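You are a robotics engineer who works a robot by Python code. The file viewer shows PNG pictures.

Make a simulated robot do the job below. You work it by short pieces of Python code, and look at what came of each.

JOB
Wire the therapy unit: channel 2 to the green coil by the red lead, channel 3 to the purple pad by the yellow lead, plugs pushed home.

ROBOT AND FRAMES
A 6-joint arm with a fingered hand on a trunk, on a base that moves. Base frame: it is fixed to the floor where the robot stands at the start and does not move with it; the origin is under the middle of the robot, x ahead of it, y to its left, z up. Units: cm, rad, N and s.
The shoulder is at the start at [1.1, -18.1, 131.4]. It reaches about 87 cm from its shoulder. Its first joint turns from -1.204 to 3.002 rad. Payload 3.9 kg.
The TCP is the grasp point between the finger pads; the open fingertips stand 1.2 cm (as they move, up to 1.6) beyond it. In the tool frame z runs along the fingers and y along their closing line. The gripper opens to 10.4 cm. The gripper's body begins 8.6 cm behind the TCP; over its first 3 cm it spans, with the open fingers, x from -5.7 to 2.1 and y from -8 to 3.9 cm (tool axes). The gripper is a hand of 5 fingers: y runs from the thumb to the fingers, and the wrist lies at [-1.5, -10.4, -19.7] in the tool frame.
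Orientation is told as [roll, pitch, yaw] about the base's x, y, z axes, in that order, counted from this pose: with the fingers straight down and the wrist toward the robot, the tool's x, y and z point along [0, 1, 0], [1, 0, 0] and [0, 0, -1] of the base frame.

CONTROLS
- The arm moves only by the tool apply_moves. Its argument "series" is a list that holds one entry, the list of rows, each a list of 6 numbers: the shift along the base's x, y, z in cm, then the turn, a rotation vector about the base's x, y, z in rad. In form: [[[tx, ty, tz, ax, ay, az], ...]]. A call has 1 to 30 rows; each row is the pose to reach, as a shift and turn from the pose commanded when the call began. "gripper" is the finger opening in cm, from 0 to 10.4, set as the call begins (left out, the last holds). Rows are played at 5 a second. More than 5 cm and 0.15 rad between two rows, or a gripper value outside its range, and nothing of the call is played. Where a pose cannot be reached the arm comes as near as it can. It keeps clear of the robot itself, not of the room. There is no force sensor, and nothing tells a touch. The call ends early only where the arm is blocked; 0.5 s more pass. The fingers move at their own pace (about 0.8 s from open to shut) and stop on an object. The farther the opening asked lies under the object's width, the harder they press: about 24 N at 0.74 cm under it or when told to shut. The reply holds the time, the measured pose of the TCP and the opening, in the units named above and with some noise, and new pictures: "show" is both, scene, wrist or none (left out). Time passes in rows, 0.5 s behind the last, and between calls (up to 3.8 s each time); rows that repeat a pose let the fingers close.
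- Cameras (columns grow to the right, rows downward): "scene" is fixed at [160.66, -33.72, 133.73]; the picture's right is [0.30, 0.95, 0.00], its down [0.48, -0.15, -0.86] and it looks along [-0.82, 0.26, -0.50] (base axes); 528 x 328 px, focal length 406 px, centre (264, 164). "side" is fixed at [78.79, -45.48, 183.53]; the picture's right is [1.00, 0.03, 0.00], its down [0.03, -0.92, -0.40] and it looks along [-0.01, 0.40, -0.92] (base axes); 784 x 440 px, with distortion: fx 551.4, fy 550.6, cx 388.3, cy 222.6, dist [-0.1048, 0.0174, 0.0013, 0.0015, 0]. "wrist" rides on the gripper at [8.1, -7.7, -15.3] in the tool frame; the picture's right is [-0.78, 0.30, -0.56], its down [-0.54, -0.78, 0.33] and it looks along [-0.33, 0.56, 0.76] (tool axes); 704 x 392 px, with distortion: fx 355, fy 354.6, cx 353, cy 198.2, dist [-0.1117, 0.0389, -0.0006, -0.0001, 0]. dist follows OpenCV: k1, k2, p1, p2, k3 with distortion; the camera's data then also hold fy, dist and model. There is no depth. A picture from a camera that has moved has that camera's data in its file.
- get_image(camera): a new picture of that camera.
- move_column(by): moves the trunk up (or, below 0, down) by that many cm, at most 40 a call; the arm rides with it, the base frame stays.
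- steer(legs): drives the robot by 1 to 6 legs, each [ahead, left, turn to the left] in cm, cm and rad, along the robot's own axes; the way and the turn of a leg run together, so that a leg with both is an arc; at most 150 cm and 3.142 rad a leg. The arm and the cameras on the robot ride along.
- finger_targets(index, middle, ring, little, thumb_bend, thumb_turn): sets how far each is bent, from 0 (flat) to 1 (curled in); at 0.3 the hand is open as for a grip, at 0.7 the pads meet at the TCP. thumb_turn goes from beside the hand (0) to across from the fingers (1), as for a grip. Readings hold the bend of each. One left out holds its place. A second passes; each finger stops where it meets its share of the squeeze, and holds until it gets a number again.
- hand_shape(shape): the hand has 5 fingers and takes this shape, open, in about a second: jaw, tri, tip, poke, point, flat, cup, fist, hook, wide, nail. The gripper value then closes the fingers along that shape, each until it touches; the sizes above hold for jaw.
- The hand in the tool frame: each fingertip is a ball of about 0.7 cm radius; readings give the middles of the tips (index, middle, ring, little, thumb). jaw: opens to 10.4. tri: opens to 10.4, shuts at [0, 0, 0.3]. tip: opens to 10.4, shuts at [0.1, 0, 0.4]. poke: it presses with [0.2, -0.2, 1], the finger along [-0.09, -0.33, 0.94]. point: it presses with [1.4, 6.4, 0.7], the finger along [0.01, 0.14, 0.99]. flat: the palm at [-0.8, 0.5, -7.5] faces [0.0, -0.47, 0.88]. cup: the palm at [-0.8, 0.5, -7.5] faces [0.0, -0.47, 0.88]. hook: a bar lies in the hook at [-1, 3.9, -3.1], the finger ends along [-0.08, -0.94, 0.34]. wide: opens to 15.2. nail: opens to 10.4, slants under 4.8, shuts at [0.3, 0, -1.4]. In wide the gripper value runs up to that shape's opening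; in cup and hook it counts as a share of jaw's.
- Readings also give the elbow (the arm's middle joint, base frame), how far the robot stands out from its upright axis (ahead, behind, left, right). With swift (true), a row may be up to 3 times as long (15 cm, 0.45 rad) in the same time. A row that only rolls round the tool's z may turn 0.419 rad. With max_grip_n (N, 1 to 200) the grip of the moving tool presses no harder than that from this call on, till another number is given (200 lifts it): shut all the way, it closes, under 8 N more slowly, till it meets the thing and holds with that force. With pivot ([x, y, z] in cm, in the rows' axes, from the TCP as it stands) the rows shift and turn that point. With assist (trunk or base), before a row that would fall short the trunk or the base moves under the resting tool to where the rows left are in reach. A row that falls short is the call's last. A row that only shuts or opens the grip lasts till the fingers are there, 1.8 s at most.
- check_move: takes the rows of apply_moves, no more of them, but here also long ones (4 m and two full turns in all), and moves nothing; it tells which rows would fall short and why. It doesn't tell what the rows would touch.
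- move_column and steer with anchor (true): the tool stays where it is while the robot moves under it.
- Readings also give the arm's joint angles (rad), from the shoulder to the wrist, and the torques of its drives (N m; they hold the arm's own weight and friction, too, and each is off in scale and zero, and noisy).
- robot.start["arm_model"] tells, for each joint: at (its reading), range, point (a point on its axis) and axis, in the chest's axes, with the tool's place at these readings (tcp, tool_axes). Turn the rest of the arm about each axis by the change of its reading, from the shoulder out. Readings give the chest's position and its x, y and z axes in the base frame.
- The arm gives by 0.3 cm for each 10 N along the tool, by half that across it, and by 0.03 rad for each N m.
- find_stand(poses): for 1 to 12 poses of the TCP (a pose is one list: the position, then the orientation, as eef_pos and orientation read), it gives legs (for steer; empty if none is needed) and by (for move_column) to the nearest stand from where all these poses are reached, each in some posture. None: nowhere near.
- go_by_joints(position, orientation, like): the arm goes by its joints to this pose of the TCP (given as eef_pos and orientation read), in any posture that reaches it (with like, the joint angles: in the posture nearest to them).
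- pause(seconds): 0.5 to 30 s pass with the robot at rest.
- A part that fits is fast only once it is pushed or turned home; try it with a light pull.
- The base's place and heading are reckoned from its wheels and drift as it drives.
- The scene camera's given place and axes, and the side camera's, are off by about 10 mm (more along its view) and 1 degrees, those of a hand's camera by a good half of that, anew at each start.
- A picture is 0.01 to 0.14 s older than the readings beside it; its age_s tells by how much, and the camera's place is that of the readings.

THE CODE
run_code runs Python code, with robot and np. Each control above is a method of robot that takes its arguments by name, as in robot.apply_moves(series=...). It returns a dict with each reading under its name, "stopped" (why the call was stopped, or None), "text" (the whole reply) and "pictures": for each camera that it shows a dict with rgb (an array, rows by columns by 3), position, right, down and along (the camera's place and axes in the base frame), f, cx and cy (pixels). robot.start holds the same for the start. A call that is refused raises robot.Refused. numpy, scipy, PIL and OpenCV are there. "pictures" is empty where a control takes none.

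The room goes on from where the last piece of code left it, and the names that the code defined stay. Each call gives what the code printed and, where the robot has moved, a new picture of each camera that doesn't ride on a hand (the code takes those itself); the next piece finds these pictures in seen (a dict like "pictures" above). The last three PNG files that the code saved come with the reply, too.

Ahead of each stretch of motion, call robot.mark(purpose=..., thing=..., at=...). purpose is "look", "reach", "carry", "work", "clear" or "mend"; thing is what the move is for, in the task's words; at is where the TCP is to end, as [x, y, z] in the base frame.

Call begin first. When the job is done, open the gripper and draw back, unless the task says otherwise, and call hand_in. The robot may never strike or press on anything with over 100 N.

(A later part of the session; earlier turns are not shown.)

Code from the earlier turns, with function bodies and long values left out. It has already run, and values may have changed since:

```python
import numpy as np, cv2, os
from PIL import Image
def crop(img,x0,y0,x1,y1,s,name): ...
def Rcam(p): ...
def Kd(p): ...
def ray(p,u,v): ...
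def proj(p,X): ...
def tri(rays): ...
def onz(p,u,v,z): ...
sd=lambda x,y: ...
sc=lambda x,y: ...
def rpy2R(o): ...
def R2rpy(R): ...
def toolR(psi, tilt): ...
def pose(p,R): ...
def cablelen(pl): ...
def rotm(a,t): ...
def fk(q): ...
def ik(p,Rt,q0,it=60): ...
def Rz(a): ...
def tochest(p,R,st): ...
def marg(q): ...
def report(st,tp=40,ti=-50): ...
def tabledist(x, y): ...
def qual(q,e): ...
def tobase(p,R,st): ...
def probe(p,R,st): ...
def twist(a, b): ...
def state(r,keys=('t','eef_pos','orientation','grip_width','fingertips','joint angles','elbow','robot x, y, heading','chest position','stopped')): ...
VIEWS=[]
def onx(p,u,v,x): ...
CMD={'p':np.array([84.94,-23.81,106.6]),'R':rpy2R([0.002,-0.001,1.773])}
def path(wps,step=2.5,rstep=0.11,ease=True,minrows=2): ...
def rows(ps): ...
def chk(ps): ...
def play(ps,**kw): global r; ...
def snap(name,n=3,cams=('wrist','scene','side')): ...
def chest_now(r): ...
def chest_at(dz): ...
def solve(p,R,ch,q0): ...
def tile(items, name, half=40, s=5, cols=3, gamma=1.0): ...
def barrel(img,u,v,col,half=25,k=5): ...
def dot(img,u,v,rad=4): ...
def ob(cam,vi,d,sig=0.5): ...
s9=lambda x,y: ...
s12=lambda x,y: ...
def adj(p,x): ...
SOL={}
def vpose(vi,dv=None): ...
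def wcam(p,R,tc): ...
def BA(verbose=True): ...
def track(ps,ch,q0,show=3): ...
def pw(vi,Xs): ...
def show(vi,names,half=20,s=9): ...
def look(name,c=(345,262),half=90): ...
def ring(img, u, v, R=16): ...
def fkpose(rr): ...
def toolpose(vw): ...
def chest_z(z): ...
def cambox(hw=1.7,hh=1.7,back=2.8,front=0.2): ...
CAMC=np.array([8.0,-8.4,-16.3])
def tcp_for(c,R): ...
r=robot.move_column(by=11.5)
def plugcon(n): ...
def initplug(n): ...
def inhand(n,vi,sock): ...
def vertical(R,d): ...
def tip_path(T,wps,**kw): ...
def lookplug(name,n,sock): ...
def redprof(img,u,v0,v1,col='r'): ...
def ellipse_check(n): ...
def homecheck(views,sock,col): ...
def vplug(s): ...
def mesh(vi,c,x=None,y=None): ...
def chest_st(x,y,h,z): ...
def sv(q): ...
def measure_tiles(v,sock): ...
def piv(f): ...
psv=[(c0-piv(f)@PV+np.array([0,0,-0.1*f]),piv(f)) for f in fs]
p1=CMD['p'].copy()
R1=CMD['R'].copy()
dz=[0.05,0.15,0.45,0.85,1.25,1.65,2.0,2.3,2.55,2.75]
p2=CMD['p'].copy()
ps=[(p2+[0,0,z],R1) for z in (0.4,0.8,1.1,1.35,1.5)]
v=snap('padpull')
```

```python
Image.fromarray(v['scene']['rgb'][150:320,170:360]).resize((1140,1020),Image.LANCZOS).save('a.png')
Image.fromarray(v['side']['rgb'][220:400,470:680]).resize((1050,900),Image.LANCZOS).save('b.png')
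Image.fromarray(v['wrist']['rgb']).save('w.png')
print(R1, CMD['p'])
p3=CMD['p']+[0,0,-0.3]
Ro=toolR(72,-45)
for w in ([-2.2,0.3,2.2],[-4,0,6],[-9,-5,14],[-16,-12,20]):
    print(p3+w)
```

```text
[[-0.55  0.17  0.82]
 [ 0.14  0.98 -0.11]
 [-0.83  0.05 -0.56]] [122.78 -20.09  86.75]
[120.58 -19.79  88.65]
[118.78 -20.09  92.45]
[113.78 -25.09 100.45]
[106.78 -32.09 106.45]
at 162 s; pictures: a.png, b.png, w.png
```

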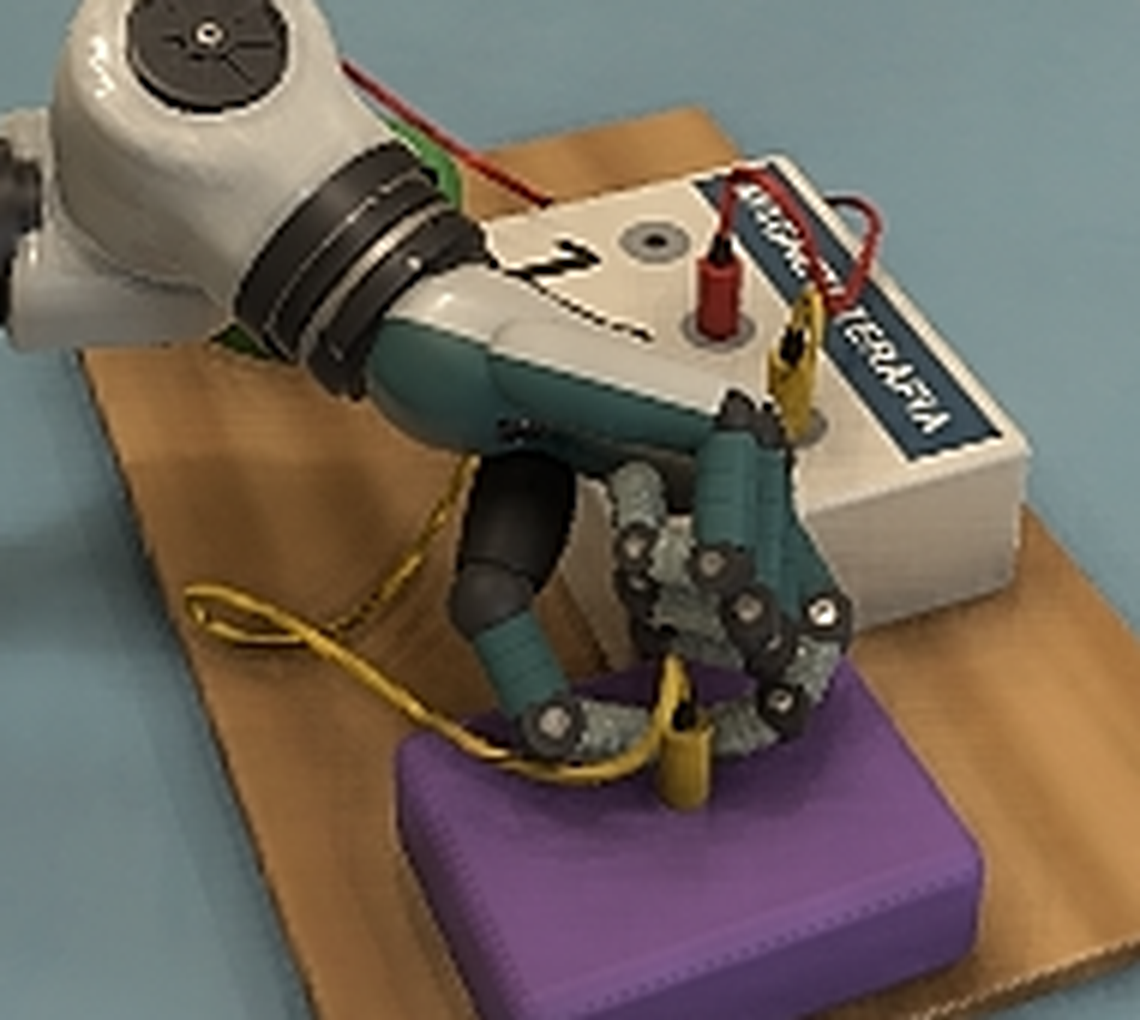

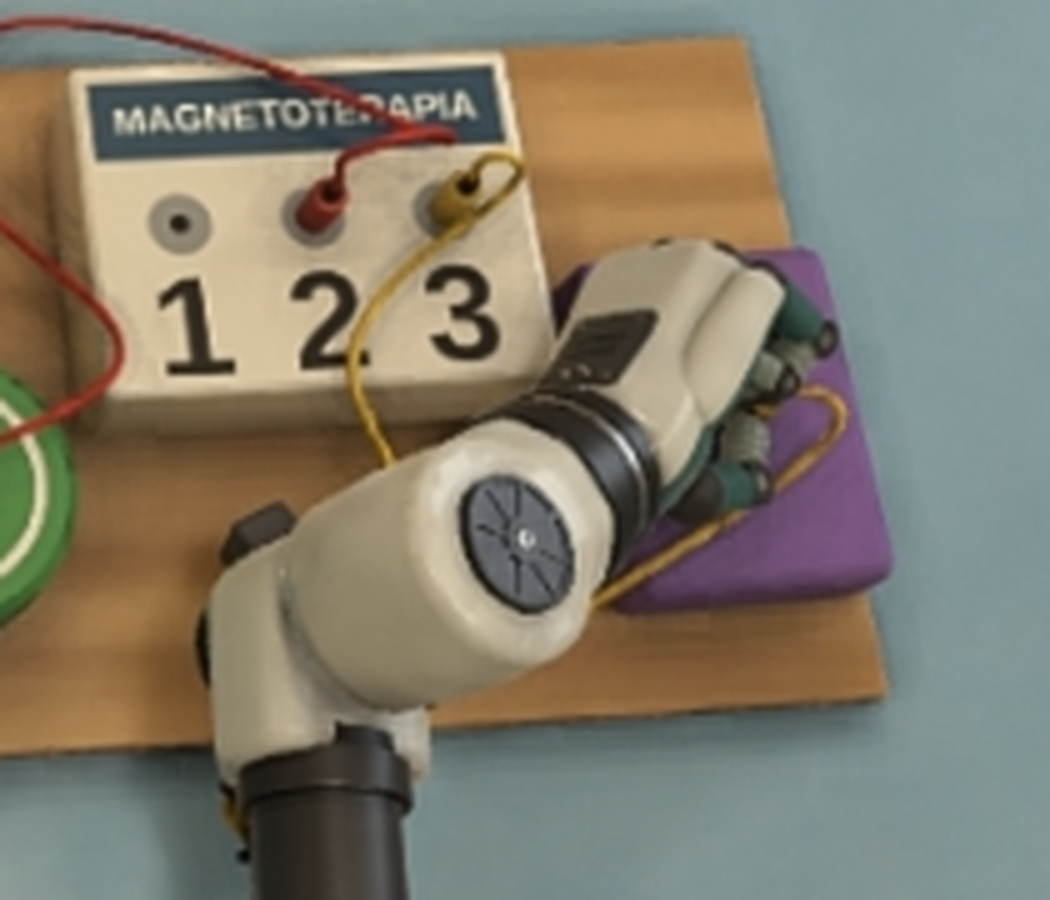

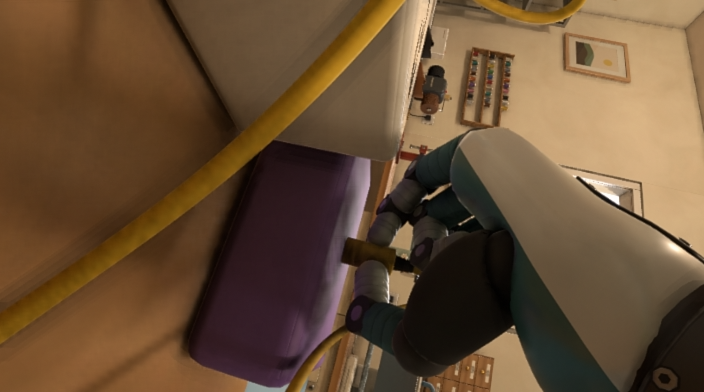

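```python
Ro=toolR(76,-48)
pend=p3+[-9,-13,20]
robot.mark(purpose='clear',thing='yellow lead',at=[float(round(x,1)) for x in pend])
rel=[(p3+[0,0,0.1],R1),(p3,R1)]
play(rel,gripper=2.3,max_grip_n=200)
ps=path([(p3+[-1.2,0,1.4],R1),(p3+[-2.2,-0.7,5],R1),(p3+[-4,-5,12],Ro),(pend,Ro)],step=2.2,rstep=0.08)
k=next(i for i,(p,R) in enumerate(ps) if p[2]>p3[2]+7.5)+1
t=chk(ps)
if 'every row is in reach' in t:
    play(ps[:k],gripper=2.3)
    play(ps[k:],gripper=9)
v=snap('final',n=4)
Image.fromarray(v['scene']['rgb'][140:328,160:400]).resize((1200,940),Image.LANCZOS).save('a.png')
Image.fromarray(v['side']['rgb'][200:400,400:680]).resize((1260,900),Image.LANCZOS).save('b.png')
Image.fromarray(v['wrist']['rgb']).save('w.png')
```

```text
t 162.8 pos [122.88 -20.16  86.57] err [ 0.1  -0.07  0.12] rot err [ 0.11  0.1  -0.16] grip 2.37 stopped None
  q [0.15, 0.997, 0.0, 1.227, -0.12, -0.913, 0.255] tq [6.79, 23.3, 0.16, 4.34, -0.84, 0.26, 0.03] elbow [97.42, -58.42, 98.66] chest [54.5, -75.43, 116.72]
  tips [0.24, 2.01, -1.4] [0.23, -2.02, -1.44] bend [0.71, 0.93, 0.96, 0.98, 0.5, 1.0]
15 rows: would fall short: row 5, 6, 7, 8, 9, 10, 11, 12, 13, 14, 15 (row 5: the arm can't take that pose from this posture; short by 0.9 cm and 0.017 rad; the last pose is in reach with the trunk moved by -25.0 cm; with assist the robot looks for a place from which the rows are in reach)
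at 163 s; pictures: scene, side, a.png, b.png, w.png
```

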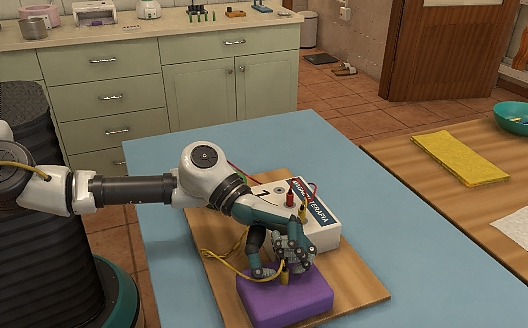

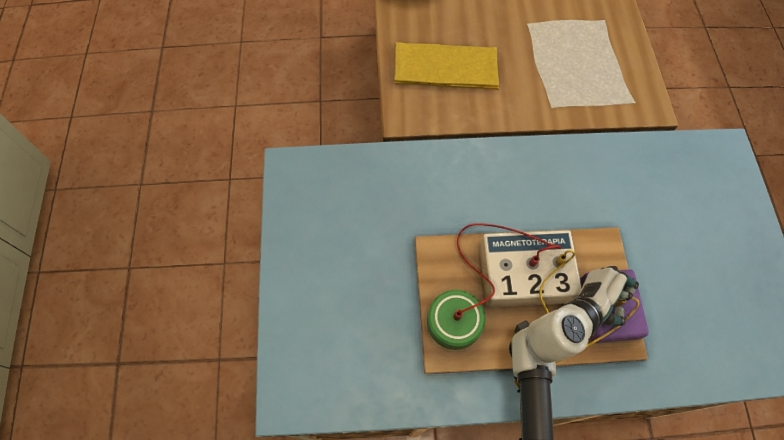

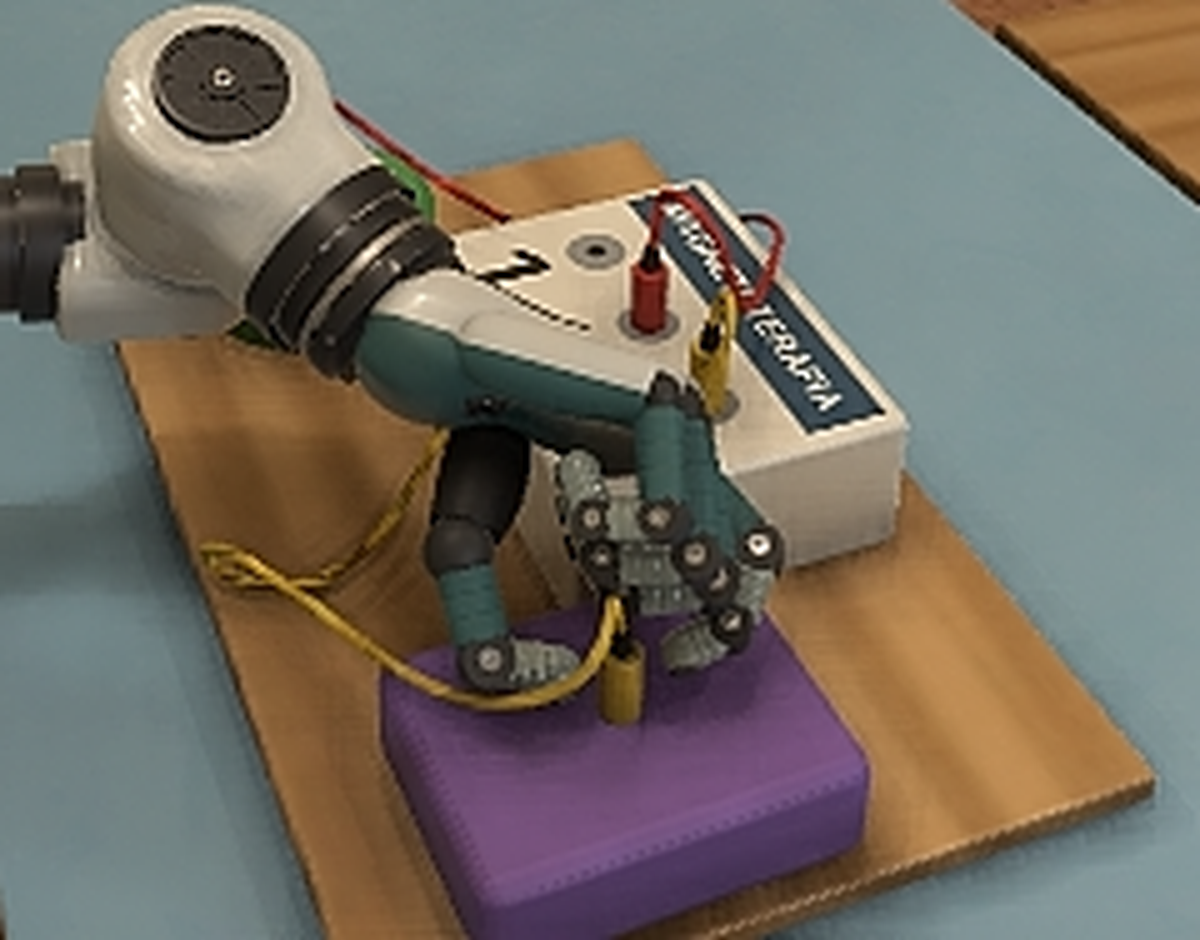

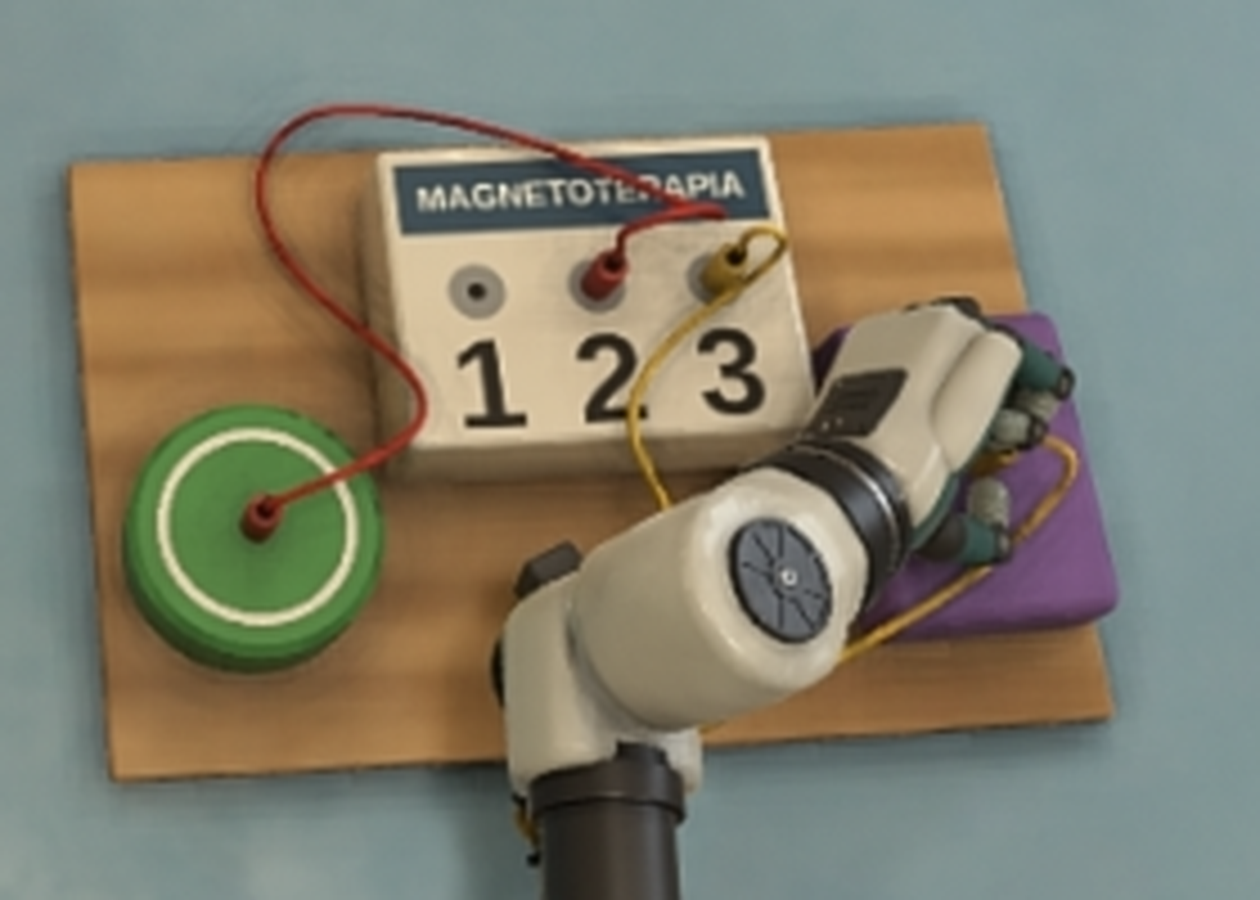

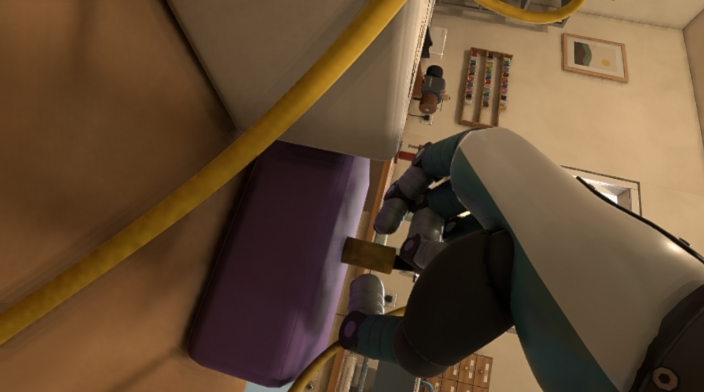

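```python
cands={}
for name,(Ra2,Rb2,Rc3,pe) in {'a':(toolR(80,-58),toolR(78,-68),toolR(76,-72),[-9,-11,17]),
                           'b':(toolR(80,-60),toolR(76,-72),toolR(72,-78),[-9,-11,18]),
                           'c':(toolR(80,-62),toolR(76,-76),toolR(72,-84),[-8,-12,19])}.items():
    ps=path([(p3+[-1.2,0,1.4],R1),(p3+[-2.2,-0.7,5],Ra2),(p3+[-4,-4,11],Rb2),(p3+pe,Rc3)],step=2.2,rstep=0.08)
    cands[name]=ps;print(name);chk(ps)
    print('  cam',[(p+R@CAMC).round(1).tolist() for p,R in ps[::3]])
```

```text
a
13 rows: would fall short: row 6, 7, 8, 9, 10, 11, 12, 13 (row 6: the arm can't take that pose from this posture; short by 0.8 cm and 0.017 rad; the last pose is in reach with the trunk moved by 15.0 cm; with assist the robot looks for a place from which the rows are in reach)
  cam [[102.7, -25.4, 89.5], [101.1, -26.1, 93.6], [99.3, -28.5, 96.1], [96.8, -31.9, 99.2], [94.3, -34.9, 100.9]]
b
13 rows: would fall short: row 8, 9, 10, 11, 12, 13 (row 8: the arm can't take that pose from this posture; short by 2.0 cm and 0.017 rad; the last pose is in reach with the trunk moved by 10.0 cm; with assist the robot looks for a place from which the rows are in reach)
  cam [[102.7, -25.4, 89.5], [101.0, -26.0, 93.0], [99.2, -28.0, 95.0], [96.8, -31.0, 98.2], [94.4, -33.6, 100.0]]
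c
14 rows: would fall short: row 9, 10, 11, 12, 13, 14 (row 9: the arm can't take that pose from this posture; short by 1.8 cm and 0.017 rad; the last pose is in reach with the trunk moved by 10.0 cm; with assist the robot looks for a place from which the rows are in reach)
  cam [[102.7, -25.4, 89.5], [101.1, -26.0, 92.2], [99.6, -27.8, 93.6], [97.9, -30.9, 96.6], [96.4, -34.0, 98.8]]
at 163 s; pictures: scene, side
```

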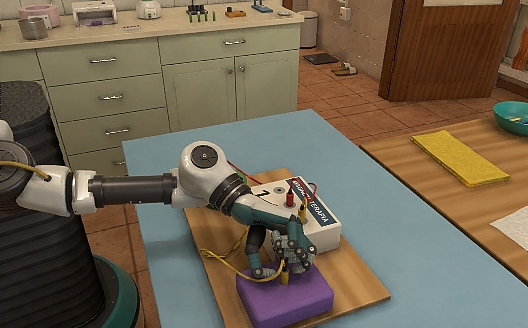

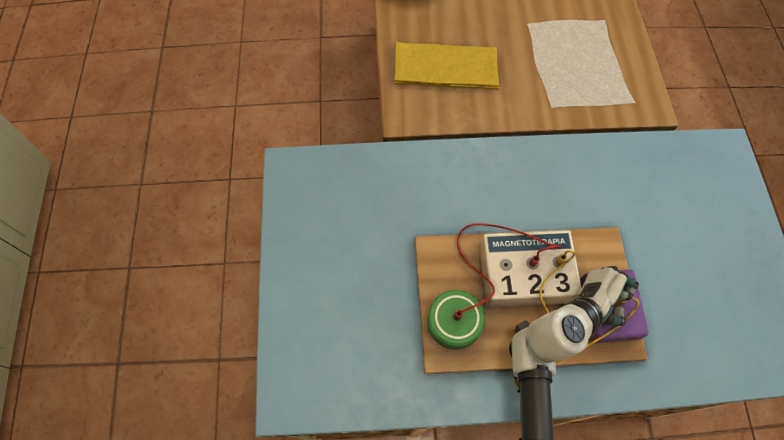

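```python
o=track(cands['a'],chest_now(r),r['joint angles'],1)
for dzz,Rq in ((4,R1),(5,toolR(80,-58)),(7,toolR(80,-64)),(8,toolR(80,-68))):
    ps=path([(p3+[-1.2,0,1.4],R1),(p3+[-2.2,-0.5,dzz],Rq)],step=1.6,rstep=0.06);print(dzz);chk(ps)
```

```text
0 [121.9  -20.09  87.35] e0.0 [ 0.15  1.    1.25 -0.11 -0.93  0.24] dq0.02 elb [ 97.4  -58.44  98.73] w [104.77 -28.32  99.16]
   1 [121.28 -20.14  88.64] e0.0 [ 0.14  1.02  1.3  -0.08 -0.98  0.23] dq0.05 elb [ 97.82 -58.57  99.3 ] w [104.07 -28.21 100.43]
   2 [120.86 -20.49  90.33] e0.0 [ 0.12  1.06  1.36 -0.05 -1.04  0.21] dq0.06 elb [ 98.54 -58.82 100.34] w [103.47 -28.22 102.09]
   3 [120.4  -21.    92.11] e0.0 [ 0.09  1.11  1.42 -0.02 -1.1   0.21] dq0.06 elb [ 99.35 -59.23 101.57] w [102.66 -28.41 103.55]
   4 [119.92 -21.81  93.96] e0.0 [ 0.01  1.17  1.49 -0.02 -1.17  0.26] dq0.07 elb [100.41 -59.95 103.32] w [101.56 -28.94 104.57]
   5 [119.41 -22.89  95.78] e0.0 [-0.15  1.32  1.57  0.03 -1.22  0.41] dq0.17 elb [102.18 -60.66 107.73] w [100.45 -29.7  105.5 ]
   6 [118.8  -24.06  97.41] e1.4 [-0.18  1.34  1.64  0.01 -1.31  0.42] dq0.08 elb [102.34 -60.71 108.29] w [ 98.4  -29.99 105.75]
   7 [118.04 -25.26  98.84] e3.2 [-0.45  1.64  1.75  0.2  -1.37  0.72] dq0.30 elb [102.56 -57.7  116.86] w [ 94.93 -29.41 106.17]
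   8 [117.19 -26.52 100.14] e4.8 [-0.45  1.65  1.83  0.22 -1.47  0.72] dq0.10 elb [102.52 -57.61 117.02] w [ 92.61 -30.06 106.26]
   9 [116.28 -27.79 101.26] e5.6 [-0.45  1.65  1.9   0.22 -1.58  0.72] dq0.11 elb [102.5  -57.56 117.13] w [ 90.6  -30.76 106.48]
  10 [115.37 -29.02 102.19] e5.8 [-0.44  1.65  1.96  0.22 -1.68  0.72] dq0.10 elb [102.48 -57.5  117.25] w [ 89.04 -31.37 106.79]
  11 [114.52 -30.14 102.92] e5.6 [-0.43  1.66  1.98  0.22 -1.76  0.72] dq0.08 elb [102.42 -57.35 117.6 ] w [ 88.25 -31.48 107.44]
  12 [113.78 -31.09 103.45] e6.1 [-0.41  1.62  2.04  0.19 -1.85  0.68] dq0.08 elb [102.64 -57.95 116.55] w [ 86.81 -32.7  107.39]
4
4 rows: every row is in reach
5
5 rows: every row is in reach
7
6 rows: every row is in reach
8
7 rows: every row is in reach
at 163 s; pictures: scene, side
```

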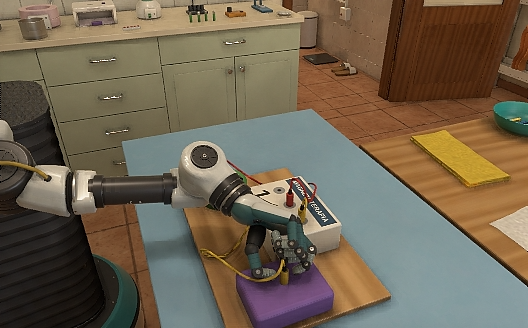

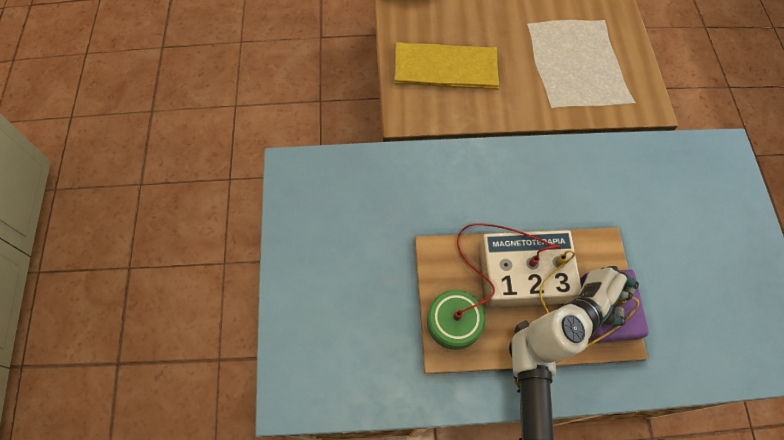

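```python
robot.mark(purpose='clear',thing='yellow lead',at=[120.6,-20.6,104.5])
ps=path([(p3+[-1.2,0,1.4],R1),(p3+[-2.2,-0.5,4],R1)],step=1.6,rstep=0.06)
play(ps,gripper=2.3)
r=robot.move_column(by=14)
print(r['text'][:900])
CMD['p'],CMD['R']=np.array(r['eef_pos'],float),rpy2R(r['orientation'])
Ro=toolR(76,-52)
for pe in ([-8,-13,1],[-8,-13,0],[-10,-12,-1]):
    ps=path([(CMD['p']+pe,Ro)],step=2.5,rstep=0.08);chk(ps);o=track(ps,chest_now(r),r['joint angles'],3)
```

```text
t 164.1 pos [120.57 -20.64  90.47] err [-0.01 -0.05  0.02] rot err [ 0.24  0.2  -0.21] grip 2.35 stopped None
  q [0.045, 1.115, 0.0, 1.417, -0.014, -1.052, 0.316] tq [6.38, 24.51, 0.09, 3.43, -0.76, 0.17, 0.04] elbow [99.56, -59.97, 101.95] chest [54.49, -75.46, 116.71]
  tips [0.19, 1.95, -1.35] [0.23, -1.92, -1.5] bend [0.71, 0.93, 0.95, 0.96, 0.5, 1.0]
t: 166.5
eef_pos: [120.67, -20.7, 104.43]
orientation: [-0.968, -0.052, 1.393]
grip_width: 2.35
shape: nail
bend: [0.71, 0.93, 0.95, 0.96, 0.5, 1.0]
fingertips: [[0.19, 1.95, -1.35], [-0.9, -0.4, -4.75], [-2.5, -0.75, -5.47], [-3.65, -0.83, -6.25], [0.23, -1.92, -1.5]]
joint angles: [0.143, 0.984, 0.0, 1.319, -0.099, -1.04, 0.168]
joint torques: [7.42, 23.38, -0.01, 4.74, -0.78, 0.34, 0.02]
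elbow: [97.26, -59.42, 113.04]
trunk travel left (down, up): [-41.1, 4.6]
robot x, y, heading: [54.0, -74.88, 1.772]
stands out: [46.8, 30.4, 28.4, 77.4]
chest position: [55.07, -77.61, 130.75]
chest axes: [[-0.2006, 0.9796, -0.0071], [-0.9797, -0.2006, 0.0045], [0.003, 0.0079, 1.0]]
8 rows: would fall short: row 4, 5, 6, 7, 8 (row 4: the arm can't take that pose from this posture; short by 2.2 cm and 0.017 rad; the last pose is in reach with the trunk moved by -40.0 cm; with assist the robot looks for a place from which the rows are in reach)
   0 [119.93 -21.9  104.52] e0.0 [ 0.07  1.03  1.37 -0.06 -1.07  0.22] dq0.07 elb [ 98.43 -60.53 113.86] w [102.85 -29.93 116.52]
   3 [116.67 -27.2  104.93] e2.8 [-0.41  1.39  1.67  0.15 -1.23  0.7 ] dq0.11 elb [103.36 -63.36 124.11] w [ 99.12 -33.32 117.02]
   6 [113.41 -32.5  105.34] e9.2 [-0.57  1.5   2.01  0.31 -1.45  0.88] dq0.09 elb [103.63 -62.43 127.09] w [ 90.04 -36.4  116.43]
   7 [112.67 -33.7  105.43] e10.1 [-0.57  1.48  2.07  0.32 -1.53  0.89] dq0.08 elb [103.65 -62.81 126.53] w [ 88.55 -37.41 116.34]
8 rows: would fall short: row 4, 5, 6, 7, 8 (row 4: the arm can't take that pose from this posture; short by 2.1 cm and 0.017 rad; the last pose is in reach with the trunk moved by -40.0 cm; with assist the robot looks for a place from which the rows are in reach)
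   0 [119.93 -21.9  104.43] e0.0 [ 0.07  1.02  1.37 -0.06 -1.06  0.22] dq0.07 elb [ 98.39 -60.53 113.8 ] w [102.85 -29.93 116.43]
   3 [116.67 -27.2  104.43] e2.7 [-0.56  1.52  1.71  0.22 -1.17  0.86] dq0.31 elb [103.58 -61.88 127.9 ] w [ 97.97 -33.4  116.5 ]
   6 [113.41 -32.5  104.43] e8.8 [-0.57  1.47  1.99  0.27 -1.43  0.86] dq0.08 elb [103.65 -62.93 126.3 ] w [ 90.63 -36.5  115.96]
   7 [112.67 -33.7  104.43] e9.7 [-0.57  1.45  2.05  0.28 -1.5   0.87] dq0.07 elb [103.65 -63.34 125.7 ] w [ 89.2  -37.46 115.86]
8 rows: would fall short: row 4, 5, 6, 7, 8 (row 4: the arm can't take that pose from this posture; short by 1.0 cm and 0.0 rad; the last pose is in reach with the trunk moved by -40.0 cm; with assist the robot looks for a place from which the rows are in reach)
   0 [119.75 -21.81 104.34] e0.0 [ 0.08  1.01  1.37 -0.07 -1.07  0.22] dq0.07 elb [ 98.21 -60.42 113.58] w [102.66 -29.84 116.34]
   3 [115.67 -26.7  103.93] e0.5 [-0.49  1.44  1.7   0.16 -1.2   0.79] dq0.33 elb [103.56 -63.05 125.53] w [ 98.35 -33.73 116.36]
   6 [111.59 -31.59 103.52] e5.5 [-0.34  1.13  1.93  0.04 -1.5   0.57] dq0.08 elb [101.28 -66.05 116.59] w [ 90.93 -36.78 114.91]
   7 [110.67 -32.7  103.43] e5.9 [-0.35  1.11  1.98  0.03 -1.55  0.57] dq0.06 elb [101.04 -66.51 115.97] w [ 89.58 -37.64 114.82]
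at 167 s; pictures: scene, side
```

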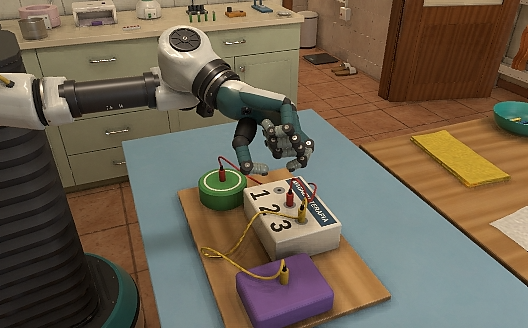

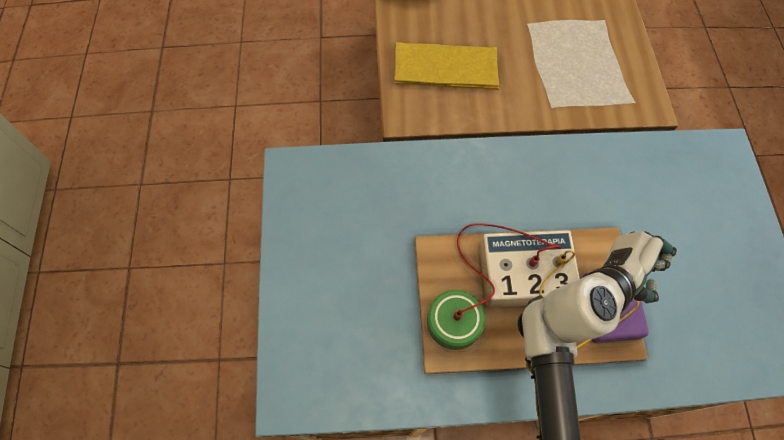

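```python
Ro=toolR(74,-58)
best=None
for pe in ([-11,-8,0],[-11,-6,0],[-11,-4,0]):
    ps=path([(CMD['p']+pe,Ro)],step=2.5,rstep=0.08);t=chk(ps);o=track(ps,chest_now(r),r['joint angles'],0)
    print([x[0][0].round(2) for x in o])
    if 'every row is in reach' in t and min(x[0][0] for x in o)>0.0: best=ps;break
if best is not None:
    robot.mark(purpose='clear',thing='yellow lead',at=[float(round(x,1)) for x in best[-1][0]])
    play(best,gripper=10)
v=snap('final',n=5)
fs=SOL['fx']['scene'];X=SOL['X']
tl=[]
for s in ('ch2','coil','ch3','pad'):
    uv=proj(fs,np.array([X[s],X[s]+[0,0,1.33],X[s]+[0,0,2.66]]));tl.append((v['scene']['rgb'],uv[1],uv))
tile(tl,'b.png',half=18,s=12,cols=2,gamma=0.8)
Image.fromarray(v['scene']['rgb'][140:328,160:400]).resize((1200,940),Image.LANCZOS).save('a.png')
Image.fromarray(v['wrist']['rgb']).save('w.png')
```

```text
7 rows: every row is in reach
[np.float64(0.1), np.float64(0.04), np.float64(-0.02), np.float64(-0.07), np.float64(-0.11), np.float64(-0.13), np.float64(-0.14)]
7 rows: every row is in reach
[np.float64(0.12), np.float64(0.08), np.float64(0.04), np.float64(0.02), np.float64(0.0), np.float64(-0.0), np.float64(-0.0)]
6 rows: every row is in reach
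[np.float64(0.13), np.float64(0.11), np.float64(0.1), np.float64(0.1), np.float64(0.1), np.float64(0.11)]
t 168.8 pos [109.76 -24.76 104.6 ] err [ 0.09 -0.06  0.17] rot err [-0.03  0.09  0.08] grip 9.44 stopped None
  q [0.113, 0.808, 0.0, 1.649, -0.295, -1.471, 0.133] tq [8.17, 17.68, 0.12, 4.98, -1.05, 0.44, -0.09] elbow [93.83, -60.09, 108.15] chest [54.99, -77.61, 130.87]
  tips [0.03, 5.42, 0.38] [-0.01, -5.78, 0.2] bend [0.33, 0.93, 0.95, 0.96, 0.35, 0.98]
at 170 s; pictures: scene, side, b.png, a.png, w.png
```

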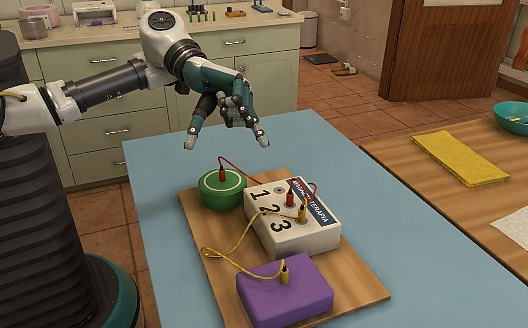

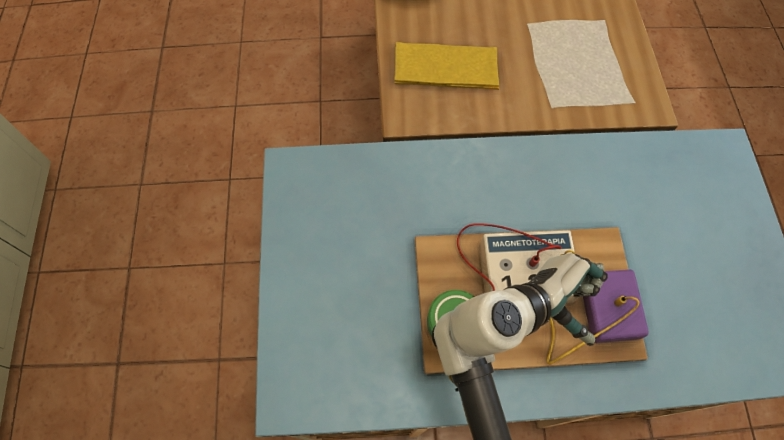

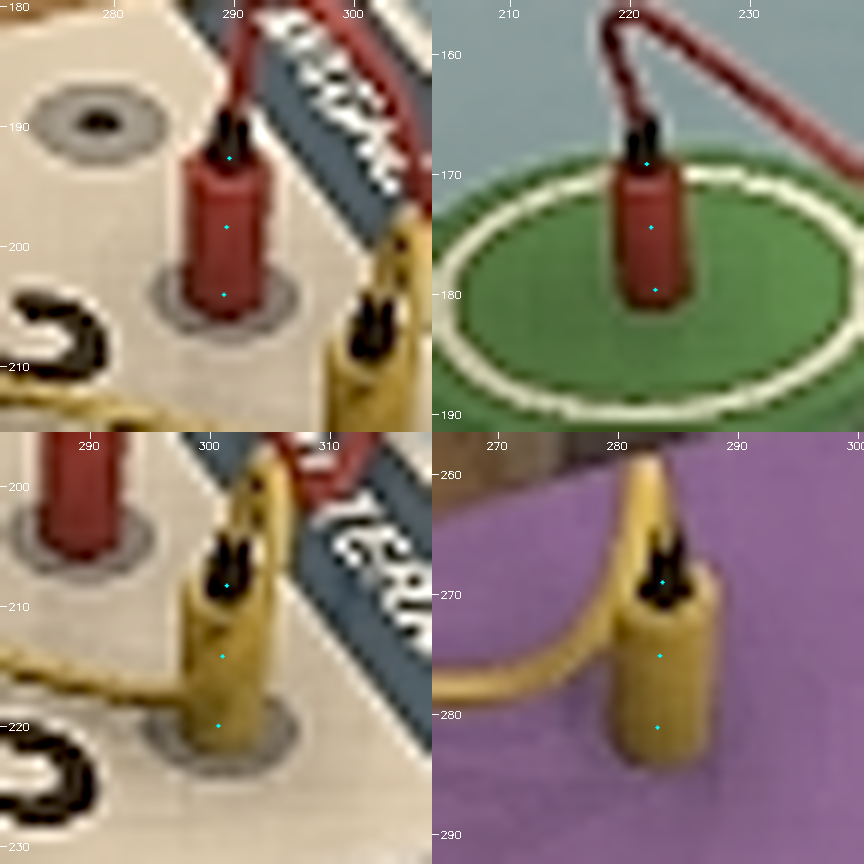

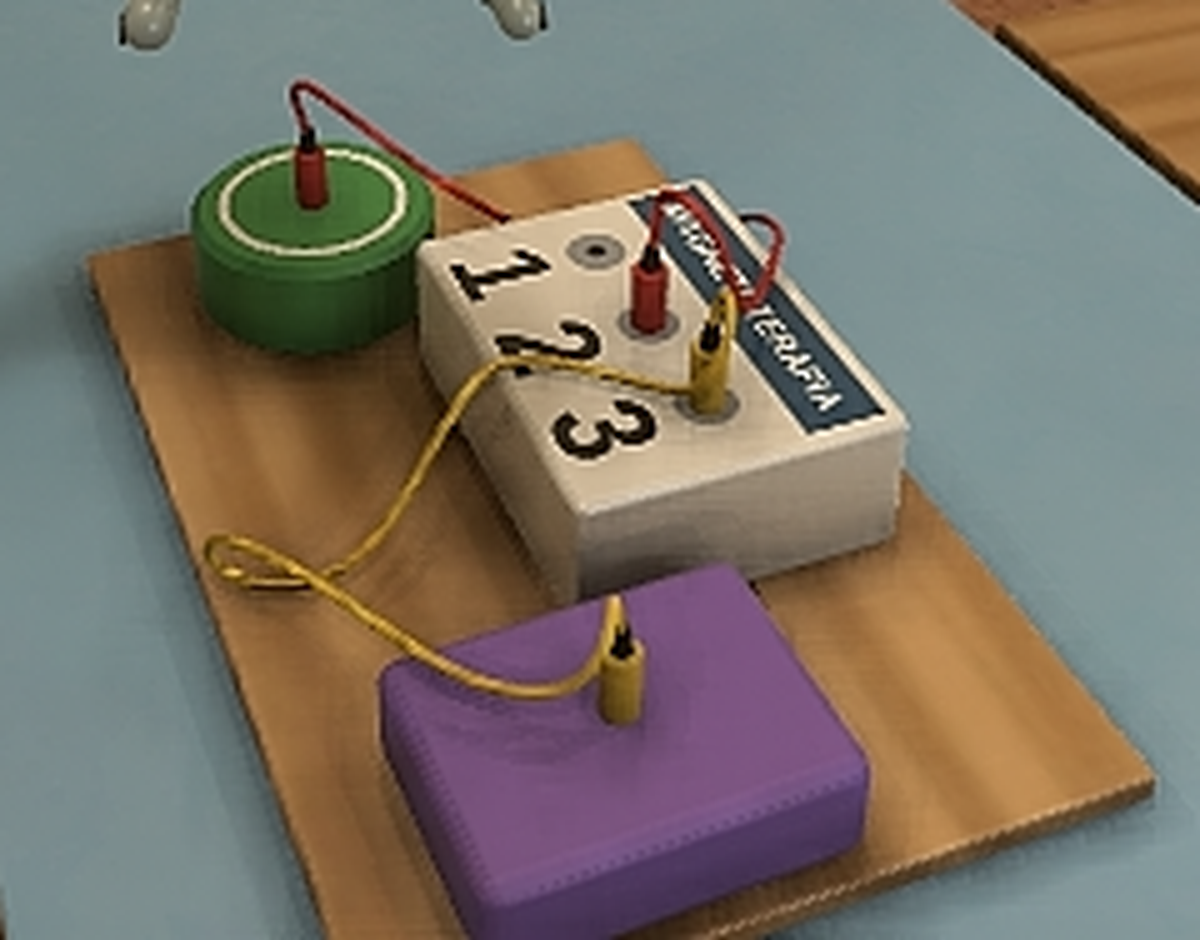

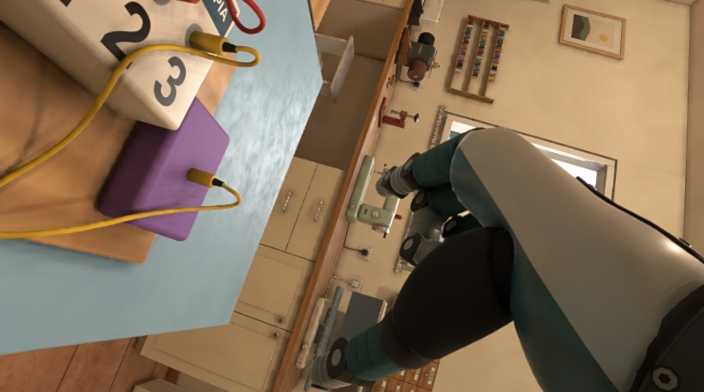

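Request:
hand_in()

```text
Handed in.
```

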